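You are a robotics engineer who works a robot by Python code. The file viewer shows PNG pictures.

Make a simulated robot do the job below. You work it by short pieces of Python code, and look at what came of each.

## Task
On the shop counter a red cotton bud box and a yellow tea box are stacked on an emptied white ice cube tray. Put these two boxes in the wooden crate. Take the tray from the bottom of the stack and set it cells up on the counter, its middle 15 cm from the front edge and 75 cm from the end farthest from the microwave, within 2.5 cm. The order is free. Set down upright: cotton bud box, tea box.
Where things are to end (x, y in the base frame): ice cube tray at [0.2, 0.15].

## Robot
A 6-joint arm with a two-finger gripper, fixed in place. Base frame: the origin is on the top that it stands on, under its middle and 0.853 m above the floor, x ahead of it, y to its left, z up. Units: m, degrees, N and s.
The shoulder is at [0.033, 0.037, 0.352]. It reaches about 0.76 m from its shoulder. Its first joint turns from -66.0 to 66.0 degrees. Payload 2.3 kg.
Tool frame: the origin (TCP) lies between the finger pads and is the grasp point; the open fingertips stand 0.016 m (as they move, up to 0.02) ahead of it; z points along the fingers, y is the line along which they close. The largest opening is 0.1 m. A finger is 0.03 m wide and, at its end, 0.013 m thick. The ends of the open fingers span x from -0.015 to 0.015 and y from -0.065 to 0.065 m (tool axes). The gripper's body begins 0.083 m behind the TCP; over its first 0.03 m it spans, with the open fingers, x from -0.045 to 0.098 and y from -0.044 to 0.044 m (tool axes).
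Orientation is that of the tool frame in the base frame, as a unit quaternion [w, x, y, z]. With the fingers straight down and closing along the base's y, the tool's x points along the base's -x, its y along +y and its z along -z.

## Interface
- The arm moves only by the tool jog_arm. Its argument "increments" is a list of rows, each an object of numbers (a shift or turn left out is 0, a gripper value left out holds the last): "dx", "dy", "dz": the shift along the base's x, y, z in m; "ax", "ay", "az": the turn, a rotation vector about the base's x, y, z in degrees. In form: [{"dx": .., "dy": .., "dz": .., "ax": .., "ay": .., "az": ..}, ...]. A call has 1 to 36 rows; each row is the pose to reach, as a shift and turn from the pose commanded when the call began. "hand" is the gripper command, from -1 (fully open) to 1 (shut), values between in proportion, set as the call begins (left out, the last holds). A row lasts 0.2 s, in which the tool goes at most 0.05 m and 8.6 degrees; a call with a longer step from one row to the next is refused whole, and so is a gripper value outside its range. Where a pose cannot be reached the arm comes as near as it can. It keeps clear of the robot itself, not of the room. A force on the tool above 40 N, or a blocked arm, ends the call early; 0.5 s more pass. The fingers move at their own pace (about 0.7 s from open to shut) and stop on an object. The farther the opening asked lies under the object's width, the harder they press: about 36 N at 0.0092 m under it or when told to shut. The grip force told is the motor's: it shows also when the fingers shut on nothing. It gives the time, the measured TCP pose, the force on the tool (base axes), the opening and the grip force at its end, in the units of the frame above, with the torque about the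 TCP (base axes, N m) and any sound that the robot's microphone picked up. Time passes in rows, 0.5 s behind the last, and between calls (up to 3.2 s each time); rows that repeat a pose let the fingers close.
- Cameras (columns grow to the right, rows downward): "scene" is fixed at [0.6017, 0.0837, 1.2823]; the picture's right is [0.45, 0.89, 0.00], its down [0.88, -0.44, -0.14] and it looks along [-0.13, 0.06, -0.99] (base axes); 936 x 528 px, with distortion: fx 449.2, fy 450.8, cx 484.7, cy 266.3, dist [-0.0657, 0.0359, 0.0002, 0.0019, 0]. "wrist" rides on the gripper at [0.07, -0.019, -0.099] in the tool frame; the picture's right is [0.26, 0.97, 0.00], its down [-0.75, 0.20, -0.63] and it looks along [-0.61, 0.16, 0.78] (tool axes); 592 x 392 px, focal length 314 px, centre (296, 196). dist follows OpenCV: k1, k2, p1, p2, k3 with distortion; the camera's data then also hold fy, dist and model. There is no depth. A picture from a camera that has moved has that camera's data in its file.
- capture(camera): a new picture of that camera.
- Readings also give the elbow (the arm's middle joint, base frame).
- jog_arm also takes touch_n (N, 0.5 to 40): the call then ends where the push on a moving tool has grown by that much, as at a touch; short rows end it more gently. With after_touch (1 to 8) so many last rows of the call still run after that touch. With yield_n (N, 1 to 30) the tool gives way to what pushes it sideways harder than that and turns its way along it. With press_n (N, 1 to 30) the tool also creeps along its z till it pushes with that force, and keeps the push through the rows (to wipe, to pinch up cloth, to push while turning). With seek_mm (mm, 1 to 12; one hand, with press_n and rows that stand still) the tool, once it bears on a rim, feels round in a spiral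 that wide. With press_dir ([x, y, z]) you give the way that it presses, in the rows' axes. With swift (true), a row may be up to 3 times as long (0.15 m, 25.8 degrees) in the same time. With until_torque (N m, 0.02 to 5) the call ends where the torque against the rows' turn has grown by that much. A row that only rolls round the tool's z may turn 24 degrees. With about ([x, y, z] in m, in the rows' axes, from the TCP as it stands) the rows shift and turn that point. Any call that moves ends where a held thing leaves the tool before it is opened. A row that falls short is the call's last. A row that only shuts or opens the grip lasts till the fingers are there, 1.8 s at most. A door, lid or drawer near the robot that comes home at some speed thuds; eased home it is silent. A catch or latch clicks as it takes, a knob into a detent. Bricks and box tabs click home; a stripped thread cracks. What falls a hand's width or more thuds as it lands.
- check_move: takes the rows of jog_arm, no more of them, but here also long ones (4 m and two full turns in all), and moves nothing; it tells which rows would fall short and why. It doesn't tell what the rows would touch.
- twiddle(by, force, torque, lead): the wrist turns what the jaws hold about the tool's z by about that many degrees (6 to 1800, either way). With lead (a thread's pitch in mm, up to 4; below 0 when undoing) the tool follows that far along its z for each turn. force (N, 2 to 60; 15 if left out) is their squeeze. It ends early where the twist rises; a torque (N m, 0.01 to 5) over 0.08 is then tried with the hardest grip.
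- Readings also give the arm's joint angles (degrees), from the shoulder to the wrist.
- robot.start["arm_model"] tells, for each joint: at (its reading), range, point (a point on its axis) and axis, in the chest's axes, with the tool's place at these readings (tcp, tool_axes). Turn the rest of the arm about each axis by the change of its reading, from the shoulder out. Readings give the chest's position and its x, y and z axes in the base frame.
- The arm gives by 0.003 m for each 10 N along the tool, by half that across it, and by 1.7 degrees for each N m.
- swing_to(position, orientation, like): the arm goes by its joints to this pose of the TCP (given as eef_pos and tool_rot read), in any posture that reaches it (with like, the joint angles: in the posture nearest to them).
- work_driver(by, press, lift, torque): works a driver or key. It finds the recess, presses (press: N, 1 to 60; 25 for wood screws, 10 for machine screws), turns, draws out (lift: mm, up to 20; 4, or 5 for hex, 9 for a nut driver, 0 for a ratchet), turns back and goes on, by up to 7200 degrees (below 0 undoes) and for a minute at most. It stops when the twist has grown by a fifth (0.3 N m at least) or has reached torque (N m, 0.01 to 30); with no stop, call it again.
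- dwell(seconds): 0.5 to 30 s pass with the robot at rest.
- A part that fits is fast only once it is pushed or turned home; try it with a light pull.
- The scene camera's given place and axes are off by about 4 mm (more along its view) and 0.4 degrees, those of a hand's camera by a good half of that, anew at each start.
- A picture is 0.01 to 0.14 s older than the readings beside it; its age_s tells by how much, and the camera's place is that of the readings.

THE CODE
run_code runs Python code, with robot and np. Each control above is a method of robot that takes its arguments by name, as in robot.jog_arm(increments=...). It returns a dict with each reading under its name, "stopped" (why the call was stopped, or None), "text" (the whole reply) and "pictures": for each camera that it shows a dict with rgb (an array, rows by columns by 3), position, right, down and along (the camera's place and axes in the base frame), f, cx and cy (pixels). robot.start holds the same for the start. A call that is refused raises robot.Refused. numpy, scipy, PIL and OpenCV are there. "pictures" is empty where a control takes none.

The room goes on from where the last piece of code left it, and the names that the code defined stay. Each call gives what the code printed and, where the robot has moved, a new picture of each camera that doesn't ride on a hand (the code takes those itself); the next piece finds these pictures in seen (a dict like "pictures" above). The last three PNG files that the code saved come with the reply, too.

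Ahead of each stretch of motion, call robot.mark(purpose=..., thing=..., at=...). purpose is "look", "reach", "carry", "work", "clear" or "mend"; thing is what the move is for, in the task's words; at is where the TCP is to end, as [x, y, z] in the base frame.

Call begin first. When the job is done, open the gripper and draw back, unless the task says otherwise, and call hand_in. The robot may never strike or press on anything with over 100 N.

Request:
begin()

```text
The code runs in /workdir/runs/start0.
clock: 0.0
eef_pos: [0.2988, 0.3356, 0.3575]
tool_rot: [0.0, -0.001, 1.0, 0.0]
contact_force: [0.1, 0.2, -0.2]
ft_torque: [0.03, 0.0, -0.01]
opening: 0.1001
finger_force: 0.0
joint angles: [-48.3, 26.8, 0.0, 77.3, 0.0, 75.8, 48.3]
elbow: [0.1376, 0.1568, 0.6068]
chest position: [0.0001, -0.0005, 0.3517]
chest axes: [[1.0, -0.0002, 0.0], [0.0002, 1.0, 0.0], [0.0, 0.0, 1.0]]
at 0 s; pictures: scene
```

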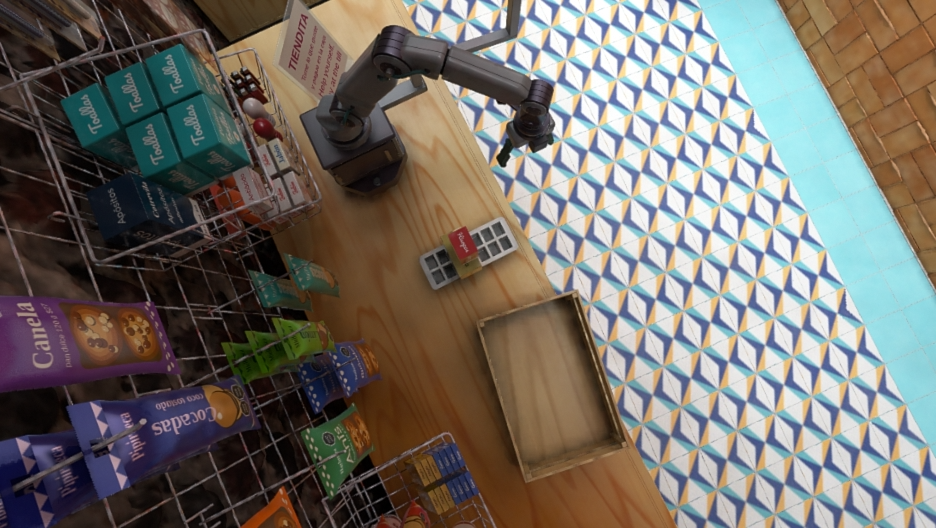

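```python
import numpy as np, cv2
from PIL import Image
s=robot.start
print({k:v for k,v in s.items() if k not in('pictures',)})
for c,p in s['pictures'].items(): print(c,{k:v for k,v in p.items() if k!='rgb'})
sc=s['pictures']['scene']
im=Image.fromarray(sc['rgb'])
im.crop((400,190,540,310)).resize((1120,960),Image.LANCZOS).save('a.png')
w=robot.capture(camera='wrist')
print(w['text'])
wp=w['pictures']['wrist']
print({k:v for k,v in wp.items() if k!='rgb'})
Image.fromarray(wp['rgb']).resize((1184,784),Image.LANCZOS).save('w.png')
im.crop((250,0,700,528)).resize((1125,1320),Image.LANCZOS).save('b.png')
```

```text
{'stopped': None, 'text': 'clock: 0.0\neef_pos: [0.2988, 0.3356, 0.3575]\ntool_rot: [0.0, -0.001, 1.0, 0.0]\ncontact_force: [0.1, 0.2, -0.2]\nft_torque: [0.03, 0.0, -0.01]\nopening: 0.1001\nfinger_force: 0.0\njoint angles: [-48.3, 26.8, 0.0, 77.3, 0.0, 75.8, 48.3]\nelbow: [0.1376, 0.1568, 0.6068]\nchest position: [0.0001, -0.0005, 0.3517]\nchest axes: [[1.0, -0.0002, 0.0], [0.0002, 1.0, 0.0], [0.0, 0.0, 1.0]]', 'clock': 0.0, 'eef_pos': [0.2988, 0.3356, 0.3575], 'tool_rot': [0.0, -0.001, 1.0, 0.0], 'contact_force': [0.1, 0.2, -0.2], 'ft_torque': [0.03, 0.0, -0.01], 'opening': 0.1001, 'finger_force': 0.0, 'joint angles': [-48.3, 26.8, 0.0, 77.3, 0.0, 75.8, 48.3], 'elbow': [0.1376, 0.1568, 0.6068], 'chest position': [0.0001, -0.0005, 0.3517], 'chest axes': [[1.0, -0.0002, 0.0], [0.0002, 1.0, 0.0], [0.0, 0.0, 1.0]], 'arm_model': {'at': [-48.33, 26.78, 0.0, 77.34, 0.03, 75.84, 48.25], 'range': [[-64.0, 64.0], [-84.0, 118.0], [0.0, 0.0], [2.0, 147.0], [-164.0, 164.0], [-115.0, 115.0], [-172.0, 172.0]], 'point': [[0.0, 0.0, -0.112], [0.0332, 0.0373, 0.0], [0.0599, 0.0673, 0.0796], [0.1377, 0.1547, 0.2534], [0.192, 0.2158, 0.2597], [0.2986, 0.3355, 0.2194], [0.2986, 0.3355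, 0.1564]], 'axis': [[0.0, 0.0, -1.0], [-0.747, 0.6648, 0.0], [0.0, 0.0, 0.0], [-0.747, 0.6648, 0.0], [0.6448, 0.7244, -0.2439], [-0.7469, 0.6649, 0.0006], [0.0001, 0.001, -1.0]], 'slides': [False, False, False, False, False, False, False], 'tcp': [0.2986, 0.3357, 0.0064], 'tool_axes': [[-1.0, -0.0012, -0.0001], [-0.0012, 1.0, 0.001], [0.0001, 0.001, -1.0]]}}
scene {'position': array([0.6017, 0.0837, 1.2823]), 'right': array([0.4494, 0.8933, 0.    ]), 'down': array([ 0.8842, -0.4448, -0.1429]), 'along': array([-0.1277,  0.0642, -0.9897]), 'f': 449.2, 'cx': 484.7, 'cy': 266.3, 'fy': 450.8, 'dist': array([-0.0657,  0.0359,  0.0002,  0.0019,  0.    ]), 'model': 'radial', 'age_s': 0.048}
wrist {'position': array([0.2259, 0.3158, 0.4561]), 'right': array([-2.599e-01,  9.656e-01,  5.000e-04]), 'down': array([0.7499, 0.2015, 0.6301]), 'along': array([ 0.6083,  0.1642, -0.7765]), 'f': 313.7, 'cx': 296.0, 'cy': 196.0, 'age_s': 0.041}
taken
{'position': array([0.2259, 0.3158, 0.4561]), 'right': array([-2.599e-01,  9.656e-01,  5.000e-04]), 'down': array([0.7499, 0.2015, 0.6301]), 'along': array([ 0.6083,  0.1642, -0.7765]), 'f': 313.7, 'cx': 296.0, 'cy': 196.0, 'age_s': 0.041}
at 0 s; pictures: a.png, w.png, b.png
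```

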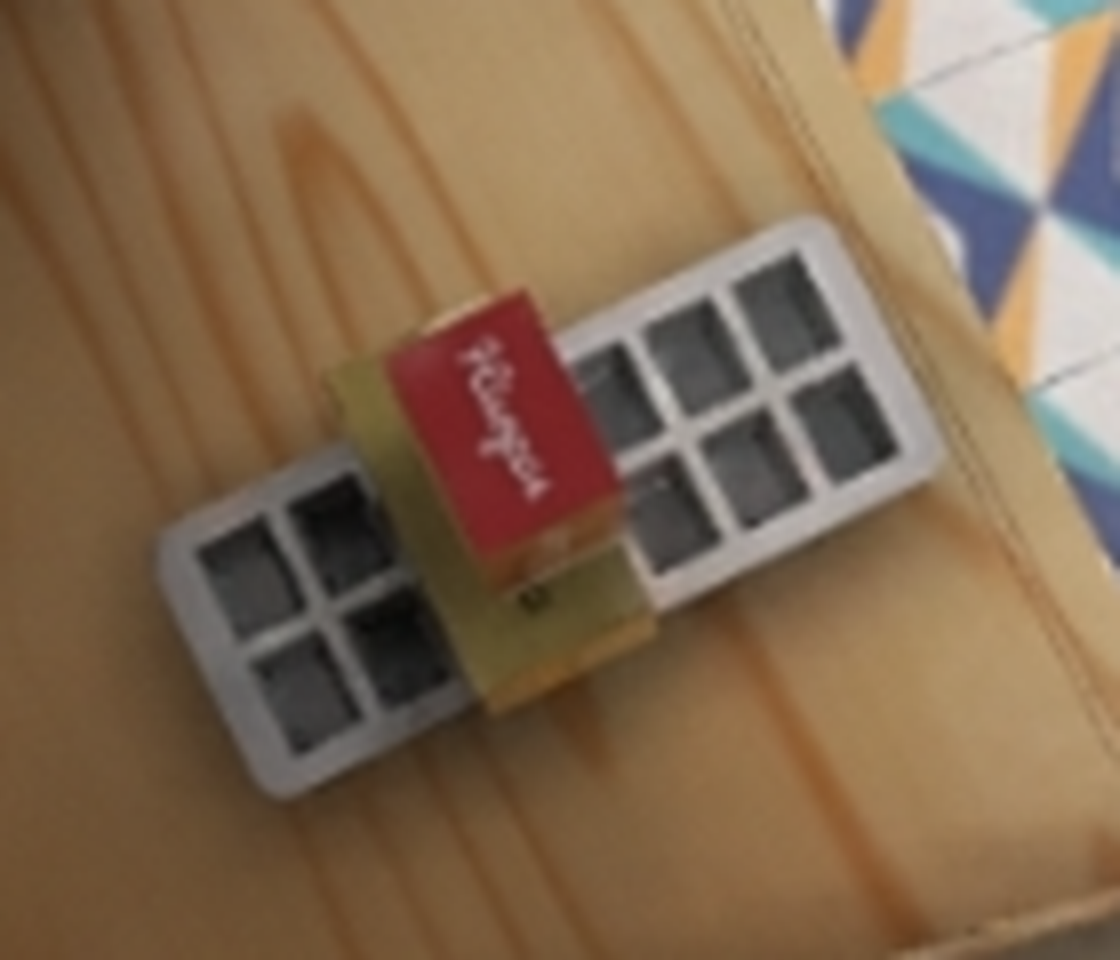

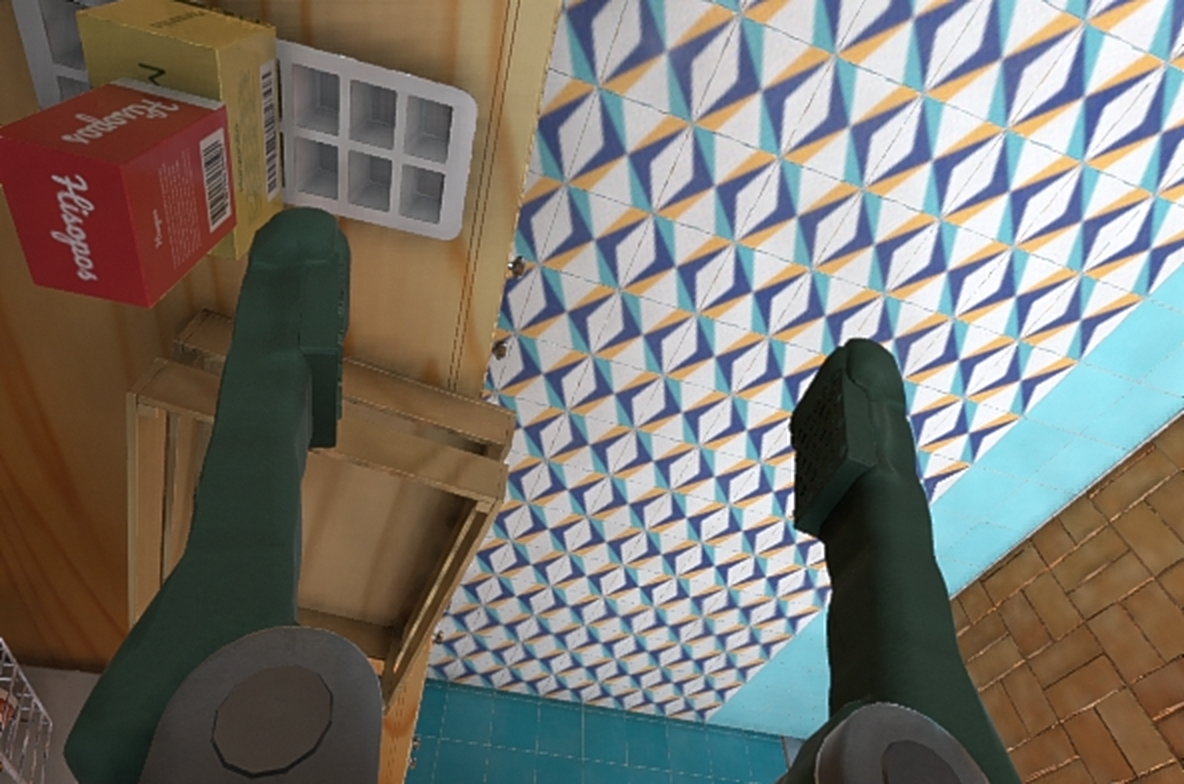

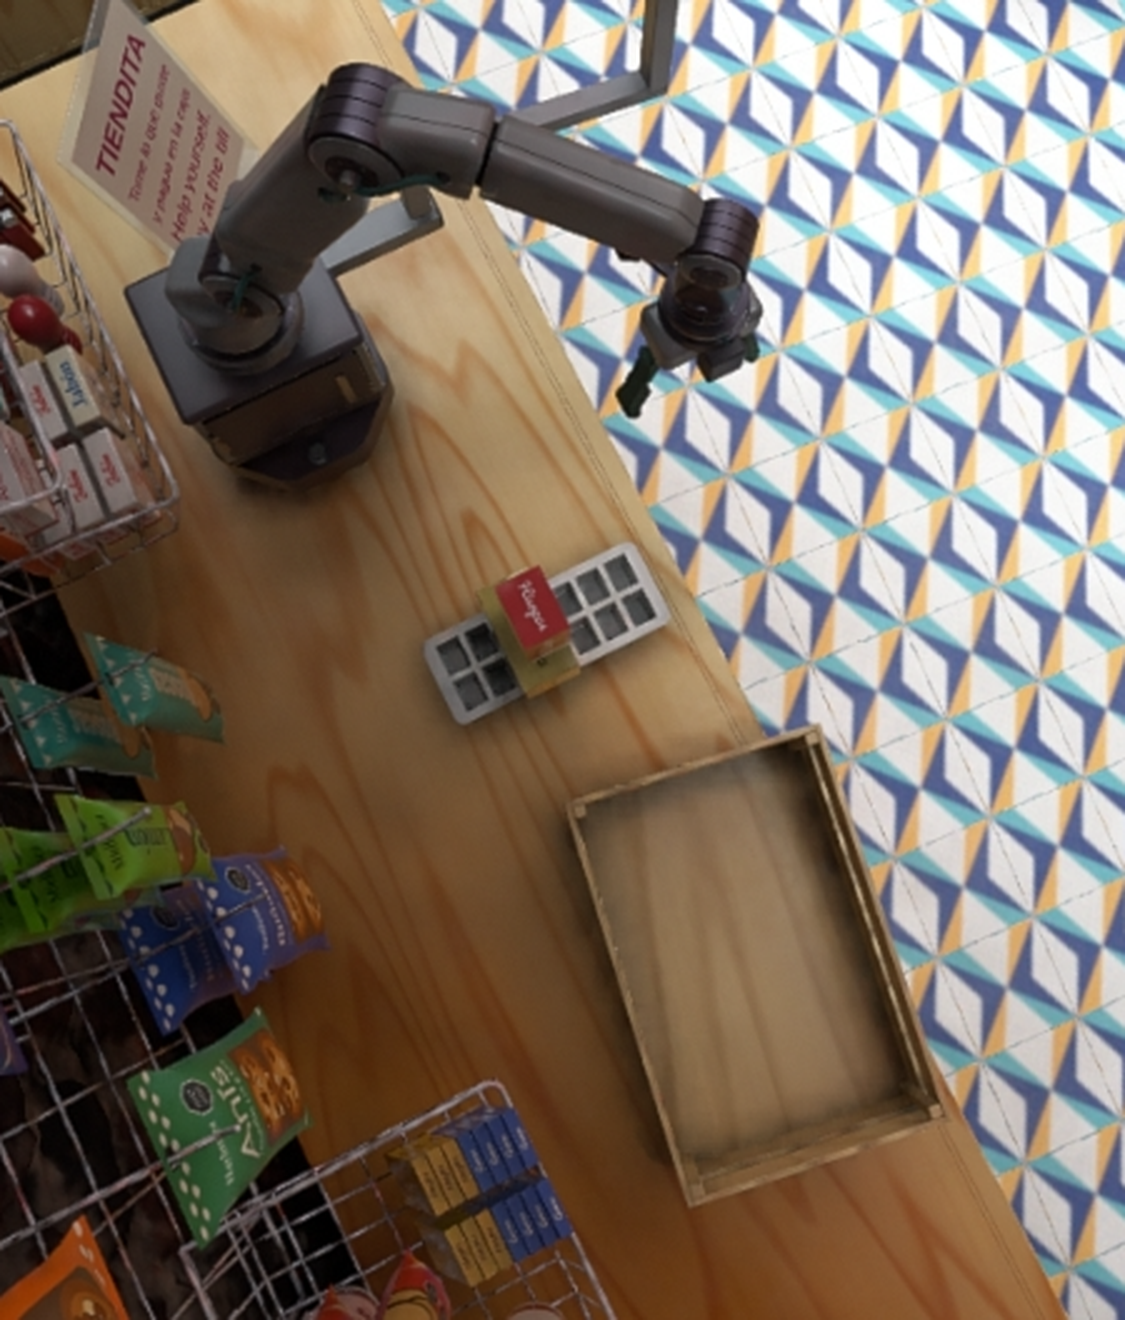

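```python
def ray(p,u,v):
    K=np.array([[p['f'],0,p['cx']],[0,p.get('fy',p['f']),p['cy']],[0,0,1.]])
    d=np.array(p.get('dist',np.zeros(5)),float)
    x,y=cv2.undistortPoints(np.array([[[u,v]]],float),K,d)[0,0]
    r=x*np.array(p['right'])+y*np.array(p['down'])+np.array(p['along'])
    return np.array(p['position']),r/np.linalg.norm(r)
def onz(p,u,v,z):
    o,r=ray(p,u,v); return o+r*(z-o[2])/r[2]
def proj(p,X):
    X=np.atleast_2d(np.array(X,float))-p['position']
    c=np.stack([X@p['right'],X@p['down'],X@p['along']],1)
    K=np.array([[p['f'],0,p['cx']],[0,p.get('fy',p['f']),p['cy']],[0,0,1.]])
    d=np.array(p.get('dist',np.zeros(5)),float)
    return cv2.projectPoints(c,np.zeros(3),np.zeros(3),K,d)[0][:,0]
def tri(*obs):
    A=np.zeros((3,3));b=np.zeros(3);R=[]
    for p,u,v in obs:
        o,r=ray(p,u,v);M=np.eye(3)-np.outer(r,r);A+=M;b+=M@o;R.append((M,o))
    X=np.linalg.solve(A,b)
    return X.round(4),[round(float(np.linalg.norm(M@(X-o))),4) for M,o in R]
def zoom(p,box,k,name,pts=None,gamma=1.0,grid=10,lines=None):
    x0,y0,x1,y1=box
    a=p['rgb'][y0:y1,x0:x1]
    a=(255*(a/255.)**gamma).astype(np.uint8)
    a=cv2.resize(a,None,fx=k,fy=k,interpolation=cv2.INTER_CUBIC).copy()
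    f=lambda u,v:(int(round((u-x0+.5)*k-.5)),int(round((v-y0+.5)*k-.5)))
    if grid:
        for u in range(-(-x0//grid)*grid,x1,grid):
            X=f(u,0)[0]; cv2.line(a,(X,0),(X,8),(0,255,0),1); cv2.putText(a,str(u),(X-12,20),0,.4,(0,255,0),1)
        for v in range(-(-y0//grid)*grid,y1,grid):
            Y=f(0,v)[1]; cv2.line(a,(0,Y),(8,Y),(0,255,0),1); cv2.putText(a,str(v),(10,Y+4),0,.4,(0,255,0),1)
    if pts is not None:
        for u,v in pts: cv2.circle(a,f(u,v),3,(0,255,255),1)
    if lines is not None:
        for A_,B_ in lines:
            q=proj(p,np.linspace(A_,B_,8))
            for i in range(7): cv2.line(a,f(*q[i]),f(*q[i+1]),(0,255,255),1)
    Image.fromarray(a).save(name)
sc0=sc; wp0=wp
zoom(sc0,(410,205,530,300),10,'a.png',gamma=.8)
zoom(wp0,(0,0,270,190),5,'w.png',gamma=.8)
zoom(sc0,(465,280,645,495),6,'b.png',gamma=.7)
```

```text
at 0 s; pictures: a.png, w.png, b.png
```

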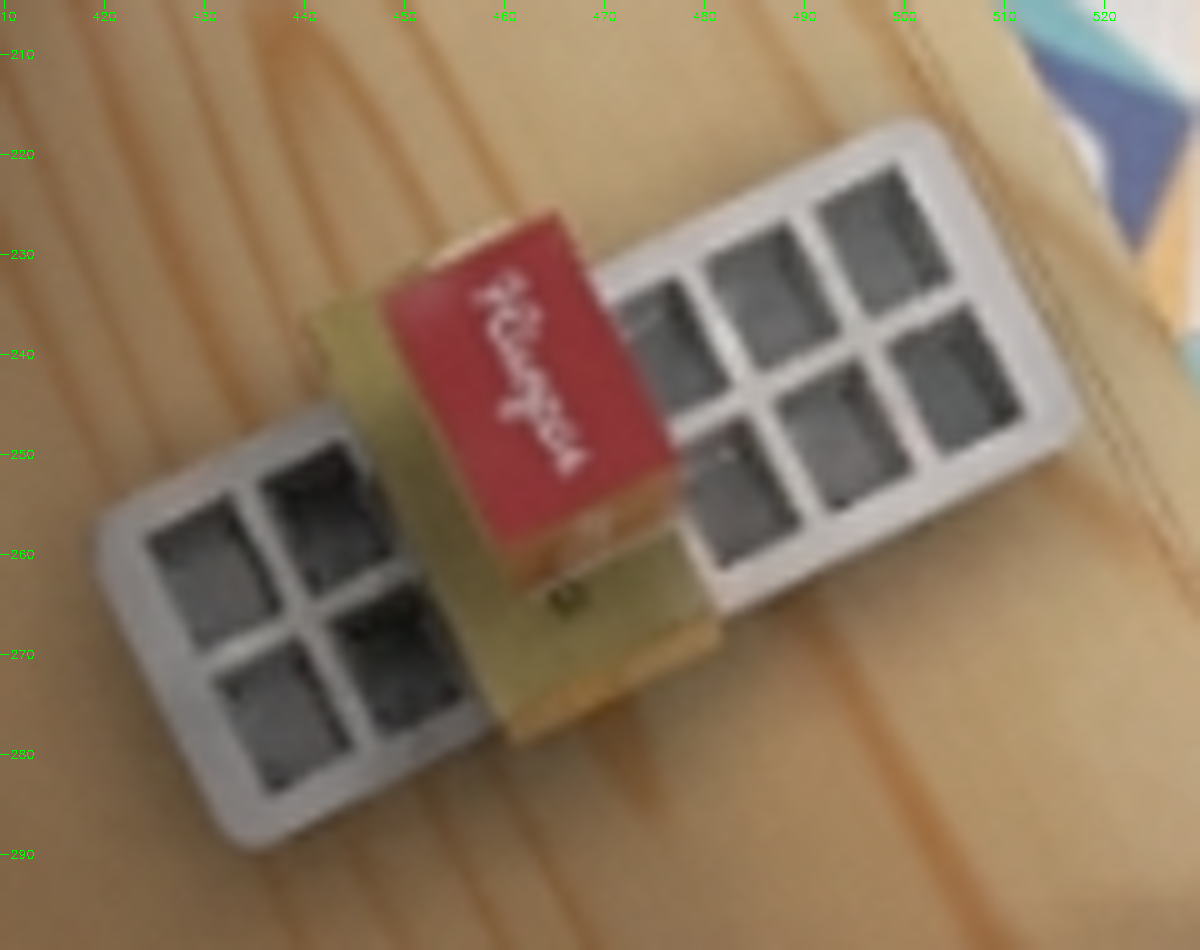

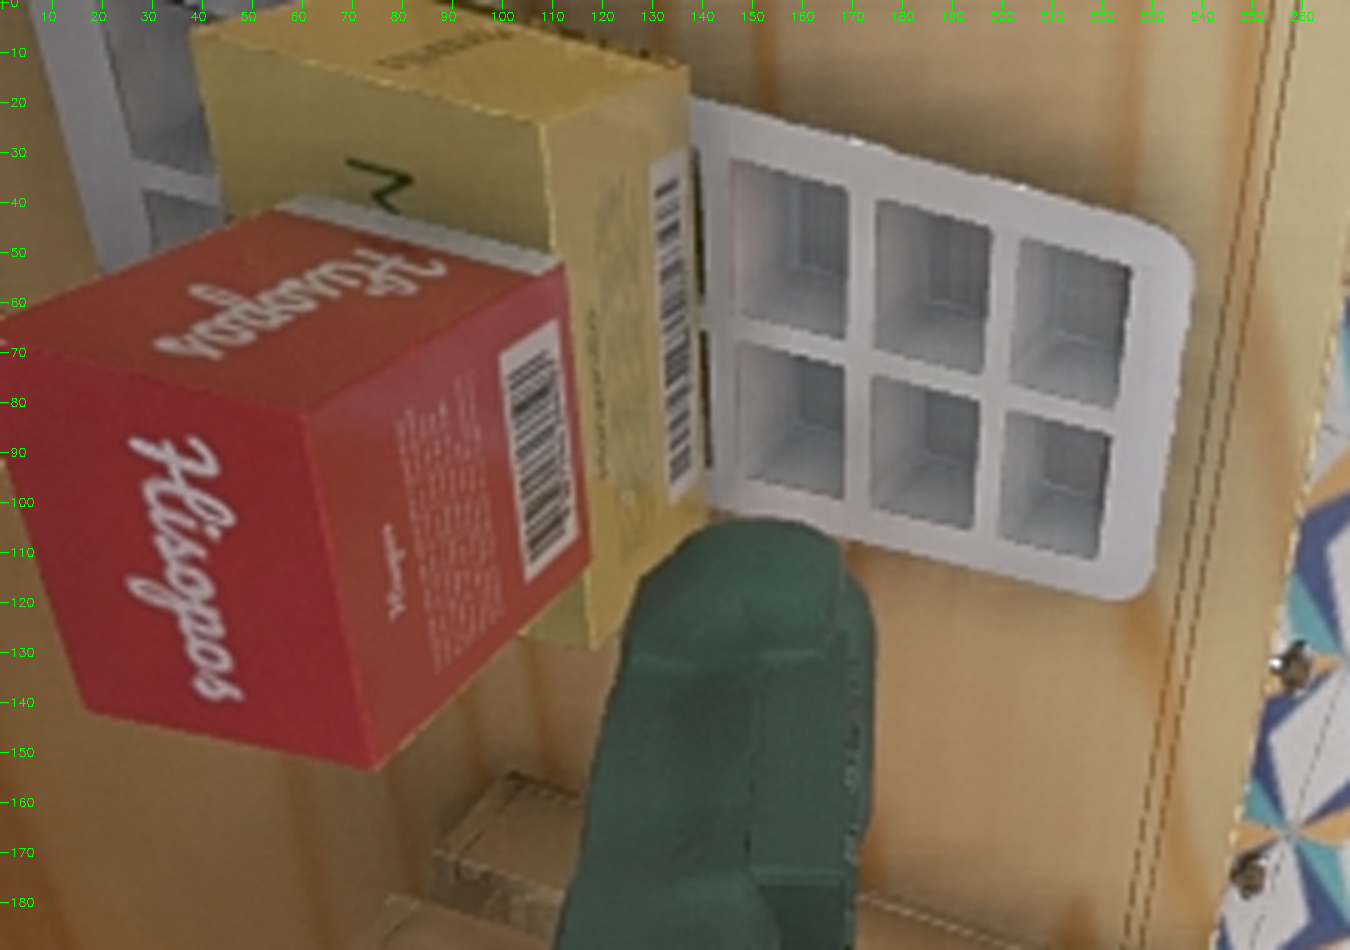

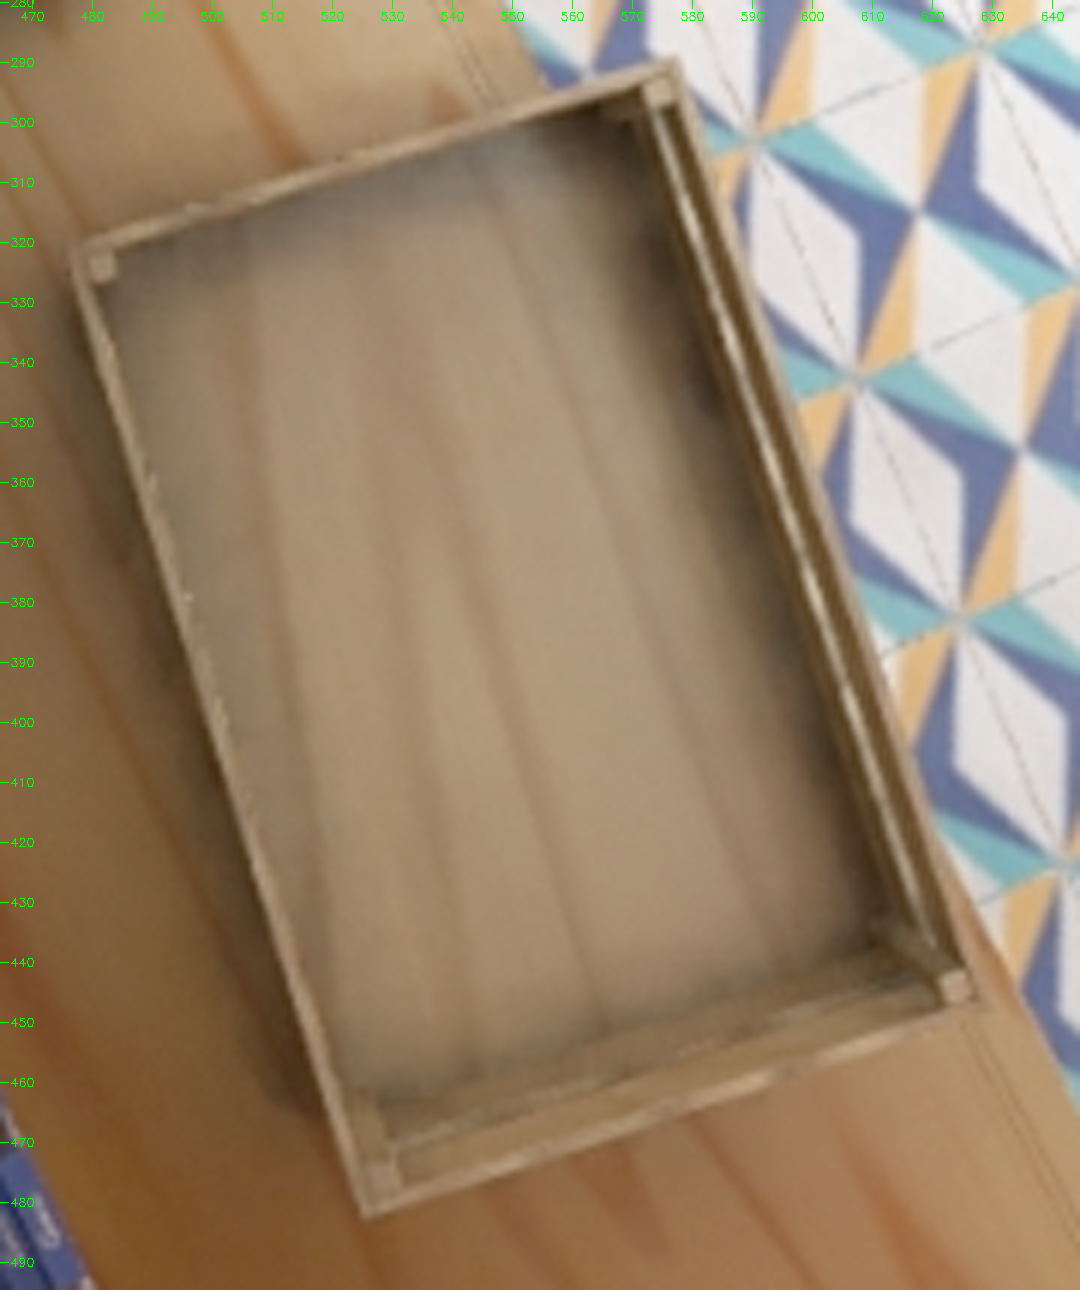

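```python
S=lambda x,y:(sc0,410+(x+.5)/10-.5,205+(y+.5)/10-.5)
W=lambda x,y:(wp0,(x+.5)/5-.5,(y+.5)/5-.5)
C=lambda x,y:(sc0,465+(x+.5)/6-.5,280+(y+.5)/6-.5)
W2=lambda x,y:(wp0,(x+.5)/2-.5,(y+.5)/2-.5)
print('red top -x+y',tri(S(555,208),W(303,413)))
print('red top +x+y',tri(S(680,460),W(374,770)))
print('red top +x-y',tri(S(503,550),W(86,710)))
print('red bot +x+y',tri(S(677,517),W(591,562)))
print('tea top -x-y',tri(S(305,318),W(193,33)))
print('tea top +x+y',tri(S(720,613),W(594,650)))
print('tray cell -x+y',tri(S(897,160),W(1133,266)))
print('tray cell +x+y',tri(S(1027,412),W(1098,560)))
print('tray cell ',tri(S(723,573),W(745,482)))
print('tray cell ',tri(S(790,218),W(993,226)))
print('crate top -x-y',tri(C(70,248),W2(128,392)))
print('crate top -x+y',tri(C(675,58),W2(503,500)))
zoom(wp0,(40,140,280,392),5,'w.png',gamma=.7)
```

```text
red top -x+y (array([0.3539, 0.158 , 0.2102]), [0.0032, 0.0032])
red top +x+y (array([0.4226, 0.1572, 0.2088]), [0.0026, 0.0026])
red top +x-y (array([0.4231, 0.109 , 0.2078]), [0.0027, 0.0027])
red bot +x+y (array([0.4214, 0.1567, 0.1196]), [0.0038, 0.0038])
tea top -x-y (array([0.3304, 0.0924, 0.1171]), [0.0046, 0.0046])
tea top +x+y (array([0.4478, 0.1546, 0.1156]), [0.0025, 0.0025])
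tray cell -x+y (array([0.3472, 0.2599, 0.054 ]), [0.0023, 0.0023])
tray cell +x+y (array([0.4265, 0.2599, 0.0508]), [0.0019, 0.0019])
tray cell  (array([0.4295, 0.1651, 0.0474]), [0.0033, 0.0033])
tray cell  (array([0.3479, 0.226 , 0.0501]), [0.0023, 0.0023])
crate top -x-y (array([0.5692, 0.0775, 0.1217]), [0.0016, 0.0016])
crate top -x+y (array([0.6133, 0.3463, 0.1214]), [0.0, 0.0])
at 0 s; pictures: w.png
```

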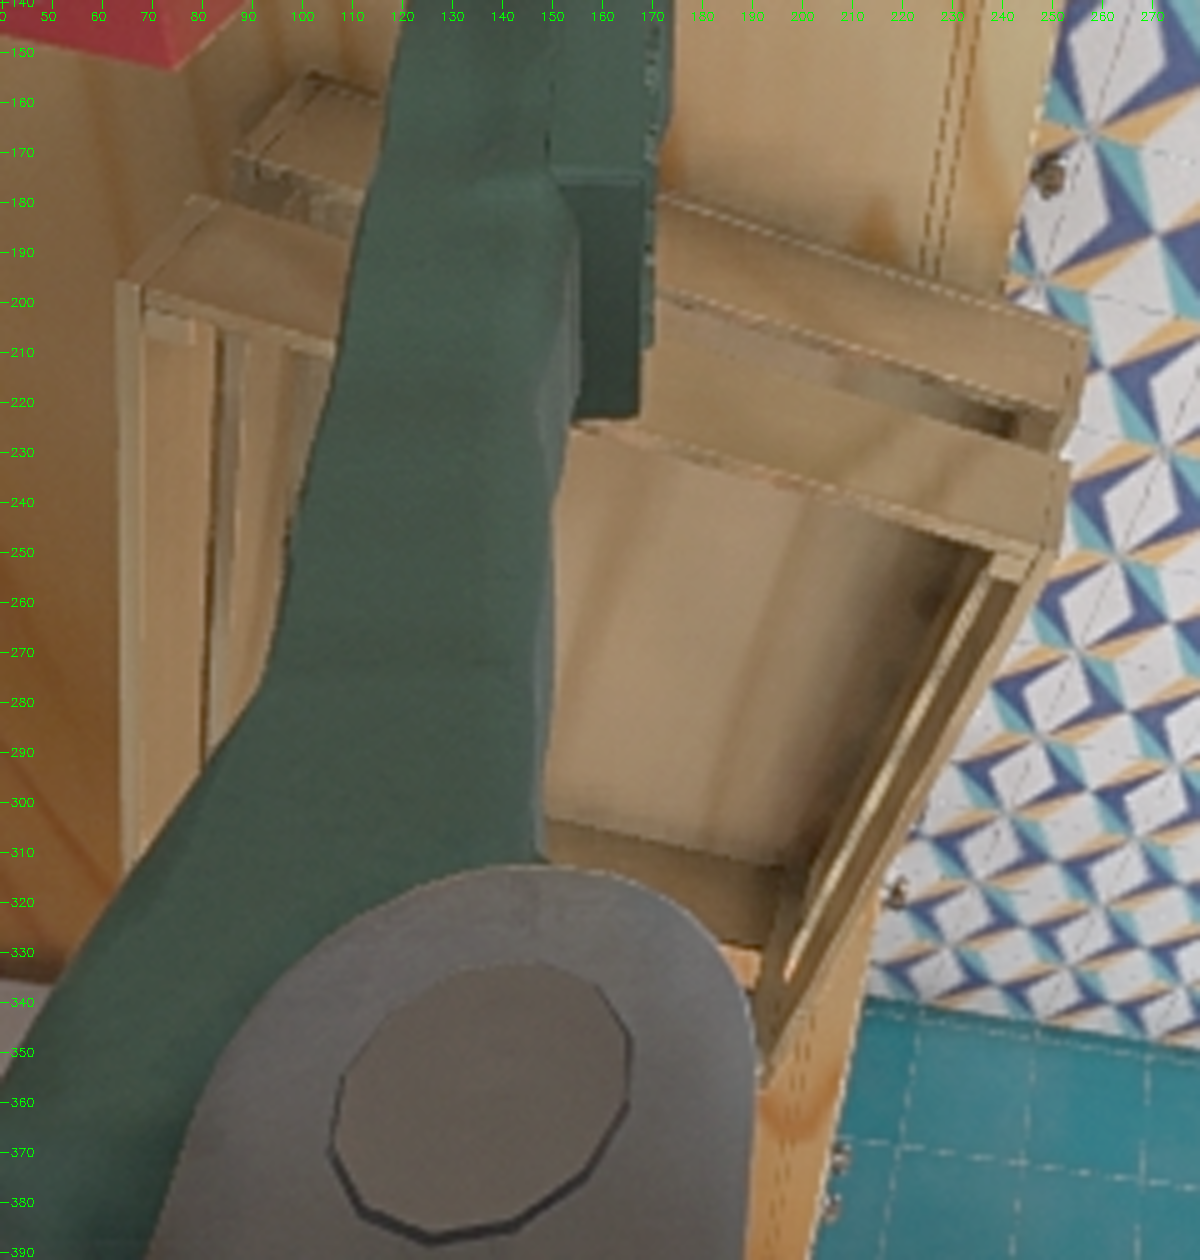

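```python
W3=lambda x,y:(wp0,40+(x+.5)/5-.5,140+(y+.5)/5-.5)
print('grain tip',tri(C(435,85),W3(880,205)))
for n,a in dict(a=C(70,248),b=C(675,58),c=C(982,1003),d=C(368,1220)).items(): print(n,onz(*a,0.118).round(3))
print('edge scene',[onz(*a,0).round(4) for a in (S(985,0),S(1195,395),C(500,0),C(1075,1095))])
print('edge wrist',[onz(*a,0).round(4) for a in (W(1345,235),W(1215,945),W3(1005,285),W3(810,1250))])
print('crate bottom wrist',onz(*W3(313,72),0),onz(*W3(1088,333),0))
print('crate floor far edge',onz(*W3(548,816),0.01),onz(*W3(783,866),0.01), onz(*C(385,1100),0.01),onz(*C(870,955),0.01))
# tray corners
for a in (S(85,525),S(925,103),S(1090,430),S(243,865)): print(onz(*a,.042).round(4))
# top-down ortho
def ortho(p,z,x0,x1,y0,y1,res=0.001):
    xs=np.arange(x0,x1,res); ys=np.arange(y0,y1,res)
    X,Y=np.meshgrid(xs,ys,indexing='ij')
    q=proj(p,np.stack([X.ravel(),Y.ravel(),np.full(X.size,z)],1)).astype(np.float32)
    return cv2.remap(p['rgb'],q[:,0].reshape(X.shape),q[:,1].reshape(X.shape),cv2.INTER_CUBIC)
o=ortho(sc0,0,-0.2,1.1,-0.4,0.5)
for x in np.arange(-0.2,1.1,.1):
    r=int(round((x+.2)*1000)); cv2.line(o,(0,r),(900,r),(0,255,0),1); cv2.putText(o,'%.1f'%x,(2,r-2),0,.5,(0,255,0),1)
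for y in np.arange(-0.4,.5,.1):
    r=int(round((y+.4)*1000)); cv2.line(o,(r,0),(r,1300),(0,255,0),1); cv2.putText(o,'%.1f'%y,(r+2,14),0,.5,(0,255,0),1)
Image.fromarray(o).save('a.png')
```

```text
grain tip (array([0.5748, 0.264 , 0.0141]), [0.0009, 0.0009])
a [0.568 0.076 0.118]
b [0.613 0.347 0.118]
c [1.02  0.276 0.118]
d [0.98  0.007 0.118]
edge scene [array([0.3035, 0.3106, 0.    ]), array([0.436 , 0.3113, 0.    ]), array([0.5522, 0.3119, 0.    ]), array([1.118 , 0.3136, 0.    ])]
edge wrist [array([0.3419, 0.309 , 0.    ]), array([0.5918, 0.313 , 0.    ]), array([ 0.6116,  0.3123, -0.    ]), array([1.5777, 0.3134, 0.    ])]
crate bottom wrist [0.57993623 0.07253452 0.        ] [ 6.26956533e-01  3.46759592e-01 -5.55111512e-17]
crate floor far edge [1.00764873 0.14197959 0.01      ] [1.0243518 0.2598621 0.01     ] [0.97242105 0.03081741 0.01      ] [1.01666481 0.25775939 0.01      ]
[0.3343 0.0089 0.042 ]
[0.3324 0.2742 0.042 ]
[0.437  0.2728 0.042 ]
[0.44   0.0072 0.042 ]
at 0 s; pictures: a.png
```

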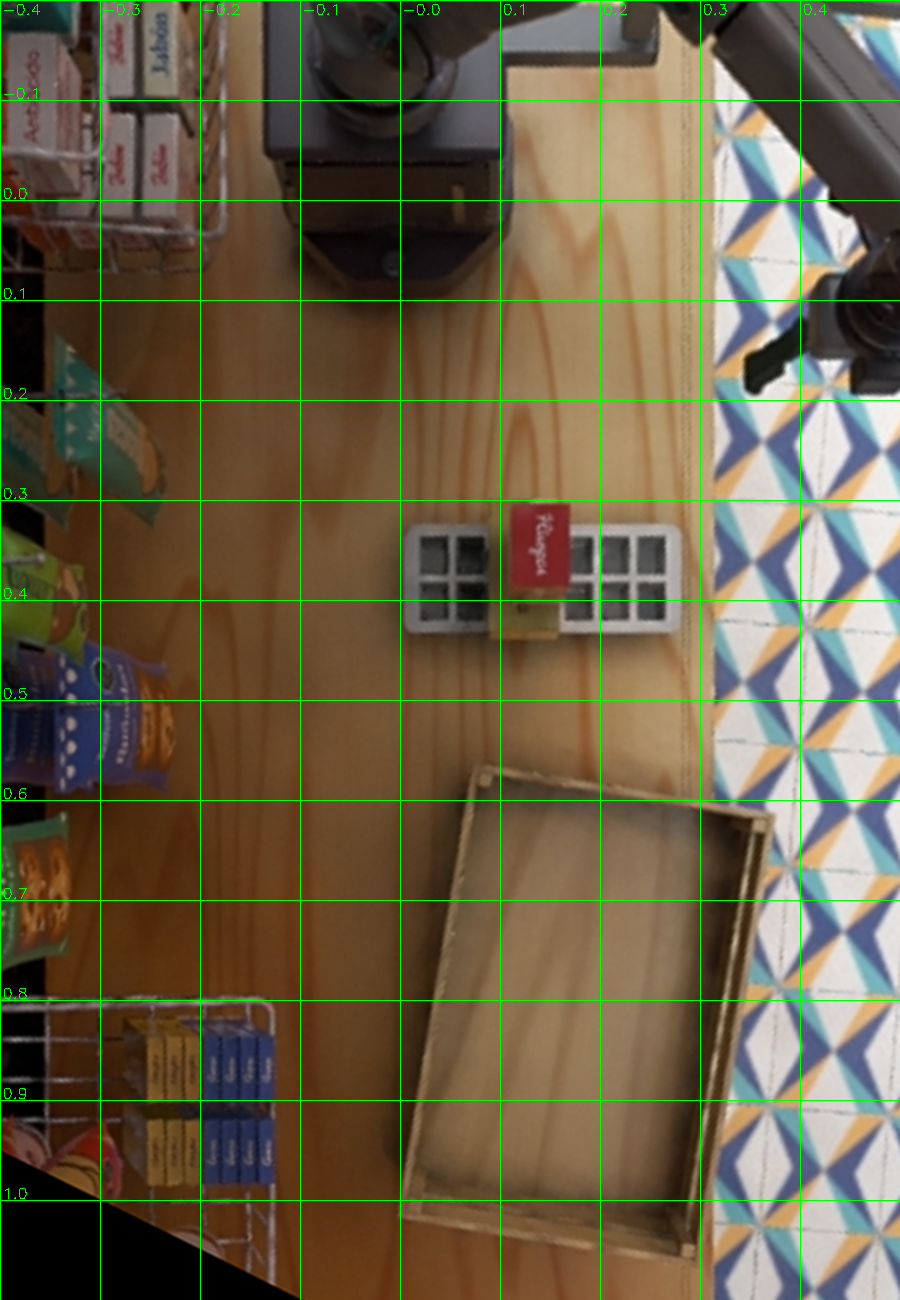

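```python
from scipy.spatial.transform import Rotation as Rot, Slerp
from scipy.optimize import least_squares
am=robot.start['arm_model']; chest=np.array(robot.start['chest position'])
def fk(q):
    R=np.eye(3);t=np.zeros(3);pts=[]
    for i in range(7):
        ax=np.array(am['axis'][i]);p=np.array(am['point'][i])
        pts.append(R@p+t+chest)
        if np.linalg.norm(ax)<.5: continue
        Ri=Rot.from_rotvec(ax/np.linalg.norm(ax)*np.radians(q[i]-am['at'][i])).as_matrix()
        t=R@(p-Ri@p)+t;R=R@Ri
    return R@np.array(am['tcp'])+t+chest,R@np.array(am['tool_axes']).T,pts
idx=[0,1,3,4,5,6]
def ik(P,R,q0=None):
    q0=np.array(am['at'] if q0 is None else q0,float)
    def f(x):
        q=np.zeros(7);q[idx]=x;p,r,_=fk(q)
        return np.r_[p-P,0.2*Rot.from_matrix(r@R.T).as_rotvec()]
    rg=np.array(am['range'])[idx]
    r=least_squares(f,np.clip(q0[idx],rg[:,0]+.01,rg[:,1]-.01),bounds=(rg[:,0],rg[:,1]),xtol=1e-12,ftol=1e-12,gtol=1e-14)
    q=np.zeros(7);q[idx]=r.x
    return q.round(1),round(float(np.linalg.norm(r.fun)),4)
R0=np.diag([-1.,1,-1])
def ori(tilt,yaw): return (Rot.from_euler('z',yaw,degrees=True)*Rot.from_euler('y',-tilt,degrees=True)).as_matrix()@R0
print(ori(35,0)[:,2])
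cn=np.array([np.cos(np.radians(-9.5)),np.sin(np.radians(-9.5)),0]); ct=np.array([-cn[1],cn[0],0]); c0=np.array([0.573,0.075,0])
for name,a,b,z in (('teaB',.06,.072,.066),('redB',.066,.158,.083),('redA',.066,.062,.083),('teaA',.06,.148,.066)):
    P=c0+a*cn+b*ct+[0,0,z]
    for tl in (22,26,30,34,38,42):
        for yw in (-9.5,0):
            print(name,P.round(3),tl,yw,*ik(P,ori(tl,yw)))
for P in ([.36,.133,.275],[.388,.133,.188]): print(ik(np.array(P),ori(38,0)))
print('counter end',onz(sc0,220,51,0),onz(sc0,283,23,0))
zoom(sc0,(480,70,580,180),10,'a.png',gamma=.55)
```

```text
[ 0.57357644  0.         -0.81915204]
teaB [0.644 0.136 0.066] 22 -9.5 [-14.8  92.1   0.   16.1 -11.3  52.1  29.7] 0.0
teaB [0.644 0.136 0.066] 22 0 [-13.6  87.6   0.   26.4  -7.2  44.9  17.8] 0.0
teaB [0.644 0.136 0.066] 26 -9.5 [-15.4  84.4   0.   35.1 -17.5  37.9  36.6] 0.0
teaB [0.644 0.136 0.066] 26 0 [-13.9  82.4   0.   39.8 -11.2  33.   22. ] 0.0
teaB [0.644 0.136 0.066] 30 -9.5 [-16.   81.4   0.   44.1 -25.9  29.5  45.3] 0.0
teaB [0.644 0.136 0.066] 30 0 [-14.3  79.7   0.   48.2 -17.7  23.9  28.7] 0.0
teaB [0.644 0.136 0.066] 34 -9.5 [-16.5  79.6   0.   50.6 -38.5  23.2  58.2] 0.0
teaB [0.644 0.136 0.066] 34 0 [-14.6  78.    0.   54.6 -30.1  16.3  41.2] 0.0
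teaB [0.644 0.136 0.066] 38 -9.5 [-17.1  78.6   0.   55.7 -56.9  19.2  76.9] 0.0
teaB [0.644 0.136 0.066] 38 0 [-14.9  77.    0.   59.8 -56.1  11.   67.5] 0.0
teaB [0.644 0.136 0.066] 42 -9.5 [-17.6  78.1   0.   59.8 -79.6  18.1  99.9] 0.0
teaB [0.644 0.136 0.066] 42 0 [-15.2  76.6   0.   63.9 -98.2  10.2 109.8] 0.0
redB [0.664 0.22  0.083] 22 -9.5 [-21.5  93.    0.   11.2 -13.5  51.6  36.5] 0.0308
redB [0.664 0.22  0.083] 22 0 [-20.5  93.    0.   11.2  -9.3  50.4  24.5] 0.0268
redB [0.664 0.22  0.083] 26 -9.5 [-22.2  93.5   0.   11.2 -16.8  49.5  39.1] 0.0233
redB [0.664 0.22  0.083] 26 0 [-21.   93.5   0.   11.2 -11.7  48.   26.4] 0.0184
redB [0.664 0.22  0.083] 30 -9.5 [-22.9  94.2   0.   11.2 -20.5  47.5  42.1] 0.0161
redB [0.664 0.22  0.083] 30 0 [-21.5  94.1   0.   11.2 -14.5  45.5  28.7] 0.0103
redB [0.664 0.22  0.083] 34 -9.5 [-23.6  94.9   0.   11.2 -24.7  45.5  45.7] 0.0093
redB [0.664 0.22  0.083] 34 0 [-22.   94.8   0.   11.2 -17.8  43.   31.6] 0.0025
redB [0.664 0.22  0.083] 38 -9.5 [-24.3  95.7   0.   11.2 -29.6  43.5  50. ] 0.003
redB [0.664 0.22  0.083] 38 0 [-22.5  88.    0.   28.6 -27.6  30.6  42.3] 0.0
redB [0.664 0.22  0.083] 42 -9.5 [-25.   90.9   0.   24.3 -40.9  35.4  62.2] 0.0
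redB [0.664 0.22  0.083] 42 0 [-22.9  85.    0.   38.  -42.1  22.9  57.2] 0.0
redA [0.648 0.125 0.083] 22 -9.5 [-13.7  88.6   0.   19.9 -10.9  51.7  28.5] 0.0
redA [0.648 0.125 0.083] 22 0 [-12.5  85.2   0.   27.6  -6.5  45.8  16.1] 0.0
redA [0.648 0.125 0.083] 26 -9.5 [-14.2  82.    0.   36.5 -16.4  38.7  34.5] 0.0
redA [0.648 0.125 0.083] 26 0 [-12.8  80.1   0.   40.8 -10.   34.1  19.8] 0.0
redA [0.648 0.125 0.083] 30 -9.5 [-14.8  78.9   0.   45.4 -24.2  30.1  42.6] 0.0
redA [0.648 0.125 0.083] 30 0 [-13.1  77.3   0.   49.2 -15.6  24.9  25.6] 0.0
redA [0.648 0.125 0.083] 34 -9.5 [-15.3  77.1   0.   52.  -36.   23.5  54.6] 0.0
redA [0.648 0.125 0.083] 34 0 [-13.4  75.6   0.   55.7 -26.1  17.1  36.3] 0.0
redA [0.648 0.125 0.083] 38 -9.5 [-15.9  76.    0.   57.2 -53.8  19.1  72.7] 0.0
redA [0.648 0.125 0.083] 38 0 [-13.7  74.5   0.   61.  -49.1  11.1  59.4] 0.0
redA [0.648 0.125 0.083] 42 -9.5 [-16.4  75.5   0.   61.4 -76.9  17.5  96.1] 0.0
redA [0.648 0.125 0.083] 42 0 [-14.   74.    0.   65.2 -92.5   9.3 103. ] 0.0
teaA [0.657 0.211 0.066] 22 -9.5 [-21.1  94.6   0.   11.2 -13.5  50.9  36.4] 0.0252
teaA [0.657 0.211 0.066] 22 0 [-20.   94.6   0.   11.2  -9.3  49.8  24.2] 0.0213
teaA [0.657 0.211 0.066] 26 -9.5 [-21.7  95.2   0.   11.2 -16.9  48.9  39.1] 0.0177
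teaA [0.657 0.211 0.066] 26 0 [-20.5  95.2   0.   11.2 -11.7  47.3  26.2] 0.0129
teaA [0.657 0.211 0.066] 30 -9.5 [-22.4  95.9   0.   11.2 -20.7  46.8  42.3] 0.0106
teaA [0.657 0.211 0.066] 30 0 [-21.   95.8   0.   11.2 -14.6  44.8  28.7] 0.0048
teaA [0.657 0.211 0.066] 34 -9.5 [-23.2  96.6   0.   11.2 -25.1  44.8  46.2] 0.0039
teaA [0.657 0.211 0.066] 34 0 [-21.5  90.5   0.   24.8 -21.2  34.4  35.8] 0.0
teaA [0.657 0.211 0.066] 38 -9.5 [-23.9  92.1   0.   23.3 -34.6  36.6  56.4] 0.0
teaA [0.657 0.211 0.066] 38 0 [-21.9  86.5   0.   36.3 -33.1  24.9  48.2] 0.0
teaA [0.657 0.211 0.066] 42 -9.5 [-24.5  88.8   0.   33.4 -48.3  30.1  70.8] 0.0
teaA [0.657 0.211 0.066] 42 0 [-22.4  84.7   0.   43.2 -51.1  19.1  66.5] 0.0
(array([ -30.3,    8.9,    0. ,  141.4, -103.1,   18.6,  128.5]), 0.0)
(array([ -27.4,   31.3,    0. ,  139.9, -145.9,   30.4,  172. ]), 0.0)
counter end [-0.56456055 -0.27927332  0.        ] [-0.56123269 -0.06008031  0.        ]
at 0 s; pictures: a.png
```

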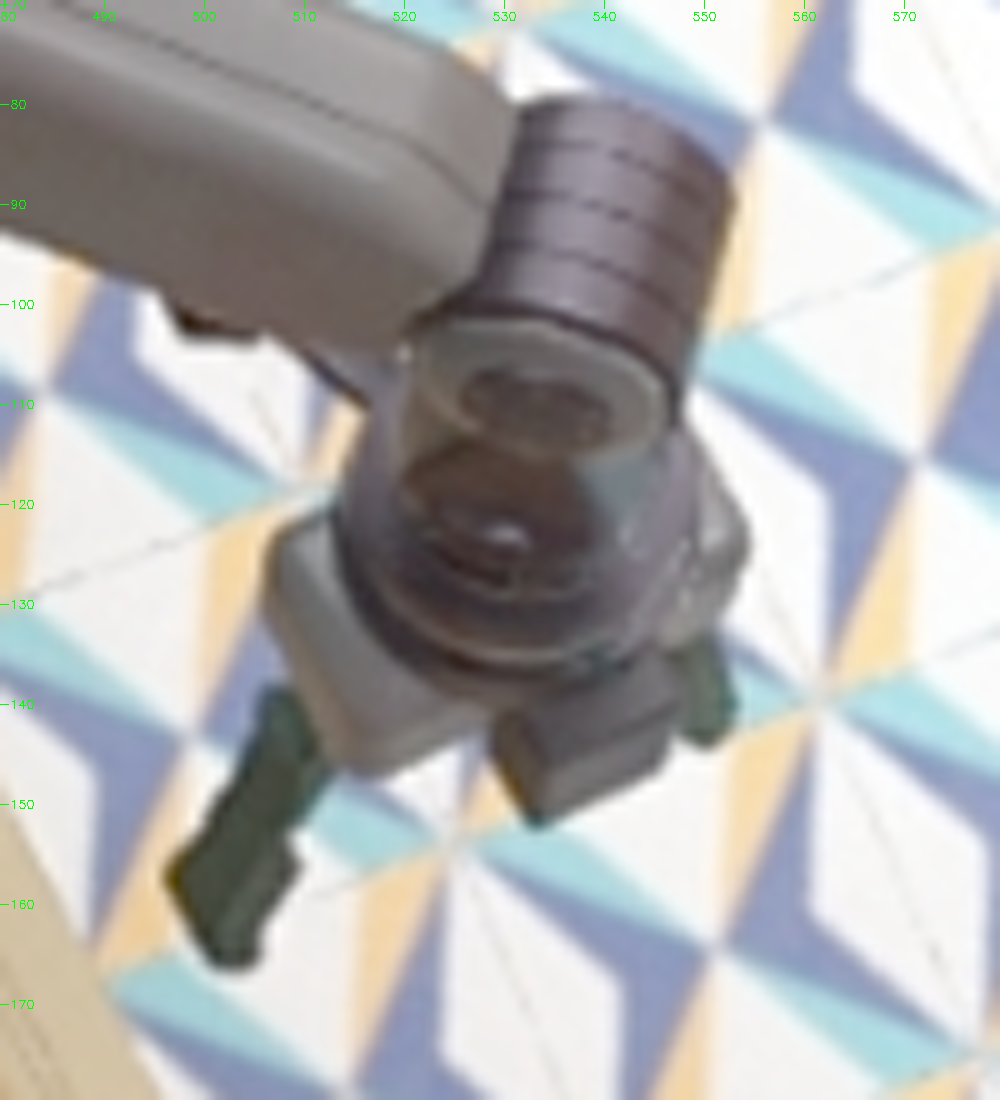

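```python
def q2R(q): return Rot.from_quat([q[1],q[2],q[3],q[0]]).as_matrix()
def R2q(R):
    q=Rot.from_matrix(R).as_quat(); return [float(q[3]),float(q[0]),float(q[1]),float(q[2])]
st=dict(P=np.array(s['eef_pos']),R=q2R(s['tool_rot']),q=np.array(s['joint angles']))
def hand(op): return float(np.clip(1-op/0.05,-1,1))
def track(path,q0):
    Q=[];E=[];q=q0
    for P,R in path:
        q,e=ik(P,R,q);Q.append(q);E.append(e)
    return np.array(Q),np.array(E)
def resample(path,Q=None,v=0.04,w=7.,jv=10.,ramp=2.0):
    P=np.array([p for p,_ in path]);Rs=Rot.from_matrix(np.array([r for _,r in path]))
    d=np.maximum(np.linalg.norm(np.diff(P,axis=0),axis=1)/v,np.degrees((Rs[1:]*Rs[:-1].inv()).magnitude())/w)
    if Q is not None: d=np.maximum(d,np.abs(np.diff(Q,axis=0)).max(1)/jv)
    S_=np.r_[0,np.cumsum(d+1e-9)];L=S_[-1]
    n=int(np.ceil(L+ramp)); t=np.linspace(0,n,n*50+1); r=min(ramp,n/2)
    vel=np.minimum(1,np.minimum(t,n-t)/r); c=np.r_[0,np.cumsum((vel[1:]+vel[:-1])/2)]; c=c/c[-1]*L
    ss=np.clip(c[50::50],0,L); sl=Slerp(S_,Rs)
    return [(np.array([np.interp(x,S_,P[:,k]) for k in range(3)]),sl(x).as_matrix()) for x in ss]
def rows(poses):
    out=[]
    for P,R in poses:
        d=P-st['P'];a=np.degrees(Rot.from_matrix(R@st['R'].T).as_rotvec())
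        out.append(dict(dx=float(d[0]),dy=float(d[1]),dz=float(d[2]),ax=float(a[0]),ay=float(a[1]),az=float(a[2])))
    return out
def go(poses,**kw):
    r=robot.jog_arm(increments=rows(poses),**kw)
    if r['stopped']: st['P']=np.array(r['eef_pos']);st['R']=q2R(r['tool_rot'])
    else: st['P'],st['R']=poses[-1][0].copy(),poses[-1][1].copy()
    st['q']=np.array(r['joint angles']); print(r['text'],'\nstopped',r['stopped'])
    print('err',(np.array(r['eef_pos'])-poses[-1][0]).round(4),np.degrees(Rot.from_matrix(q2R(r['tool_rot'])@poses[-1][1].T).as_rotvec()).round(2))
    return r
def line(A,RA,B,RB,n=30):
    sl=Slerp([0,1],Rot.from_matrix([RA,RB]))
    return [(np.array(A)+(np.array(B)-np.array(A))*t,sl(t).as_matrix()) for t in np.linspace(0,1,n)]
def jpath(q0,q1,A,RA,B,RB,n=60):
    Q=np.linspace(q0,q1,n); F=[fk(q)[:2] for q in Q]
    dA=A-F[0][0];dB=B-F[-1][0]
    rA=Rot.from_matrix(RA@F[0][1].T).as_rotvec();rB=Rot.from_matrix(RB@F[-1][1].T).as_rotvec()
    return [(p+dA*(1-t)+dB*t,(Rot.from_rotvec(rA*(1-t)+rB*t)*Rot.from_matrix(r)).as_matrix()) for (p,r),t in zip(F,np.linspace(0,1,n))],Q
Rr=ori(39,0); pre=np.array([0.358,0.133,0.25])
qpre,e=ik(pre,Rr,[-28,15,0,140,50,-25,-25]); print(qpre,e)
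path,Q=jpath(st['q'],qpre,st['P'],st['R'],pre,Rr)
ps=resample(path,Q)
Qs,E=track(ps,st['q'])
for (p,r),q in zip(ps,Qs): print(p.round(3),r[:,2].round(2),r[:,1].round(2),q)
ext=resample(line(pre,Rr,[.388,.133,.12],Rr))
print(robot.check_move(increments=rows(ps+ext))['text'])
```

```text
[-30.8  14.4   0.  144.5  55.1 -23.1 -28. ] 0.0
[0.299 0.338 0.353] [-0.    0.03 -1.  ] [-0.02  1.    0.03] [-48.   26.6   0.   78.7   1.2  73.7  46.6]
[0.3   0.343 0.341] [-0.01  0.1  -0.99] [-0.06  0.99  0.1 ] [-46.8  25.8   0.   83.2   4.9  67.1  41.5]
[0.303 0.349 0.326] [-0.    0.21 -0.98] [-0.11  0.97  0.21] [-45.1  24.6   0.   89.8  10.3  57.4  34. ]
[0.309 0.35  0.313] [ 0.03  0.31 -0.95] [-0.14  0.94  0.3 ] [-43.3  23.3   0.   96.5  15.8  47.5  26.4]
[0.318 0.345 0.302] [ 0.09  0.38 -0.92] [-0.15  0.92  0.36] [-41.6  22.1   0.  103.2  21.3  37.6  18.8]
[0.329 0.332 0.291] [ 0.17  0.42 -0.89] [-0.16  0.91  0.39] [-39.8  20.8   0.  110.   26.7  27.7  11.2]
[0.342 0.311 0.281] [ 0.27  0.42 -0.87] [-0.16  0.91  0.39] [-38.1  19.5   0.  116.7  32.2  17.8   3.6]
[0.353 0.281 0.271] [ 0.37  0.38 -0.85] [-0.15  0.92  0.35] [-36.3  18.3   0.  123.4  37.7   8.   -3.9]
[0.361 0.246 0.262] [ 0.47  0.31 -0.83] [-0.12  0.95  0.29] [-34.7  17.1   0.  129.6  43.1  -1.2 -11.3]
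[0.364 0.208 0.256] [ 0.54  0.21 -0.81] [-0.08  0.98  0.2 ] [-33.3  16.1   0.  135.1  47.4  -9.2 -17.3]
[0.363 0.17  0.252] [ 0.59  0.11 -0.8 ] [-0.04  0.99  0.1 ] [-32.   15.2   0.  140.   51.4 -16.5 -22.8]
[0.36  0.142 0.25 ] [ 0.62  0.03 -0.78] [-0.01  1.    0.03] [-31.1  14.6   0.  143.5  54.2 -21.5 -26.7]
[0.358 0.133 0.25 ] [ 0.63 -0.   -0.78] [ 0.  1. -0.] [-30.8  14.4   0.  144.5  55.1 -23.1 -28. ]
every row is in reach
at 0 s; pictures: scene
```

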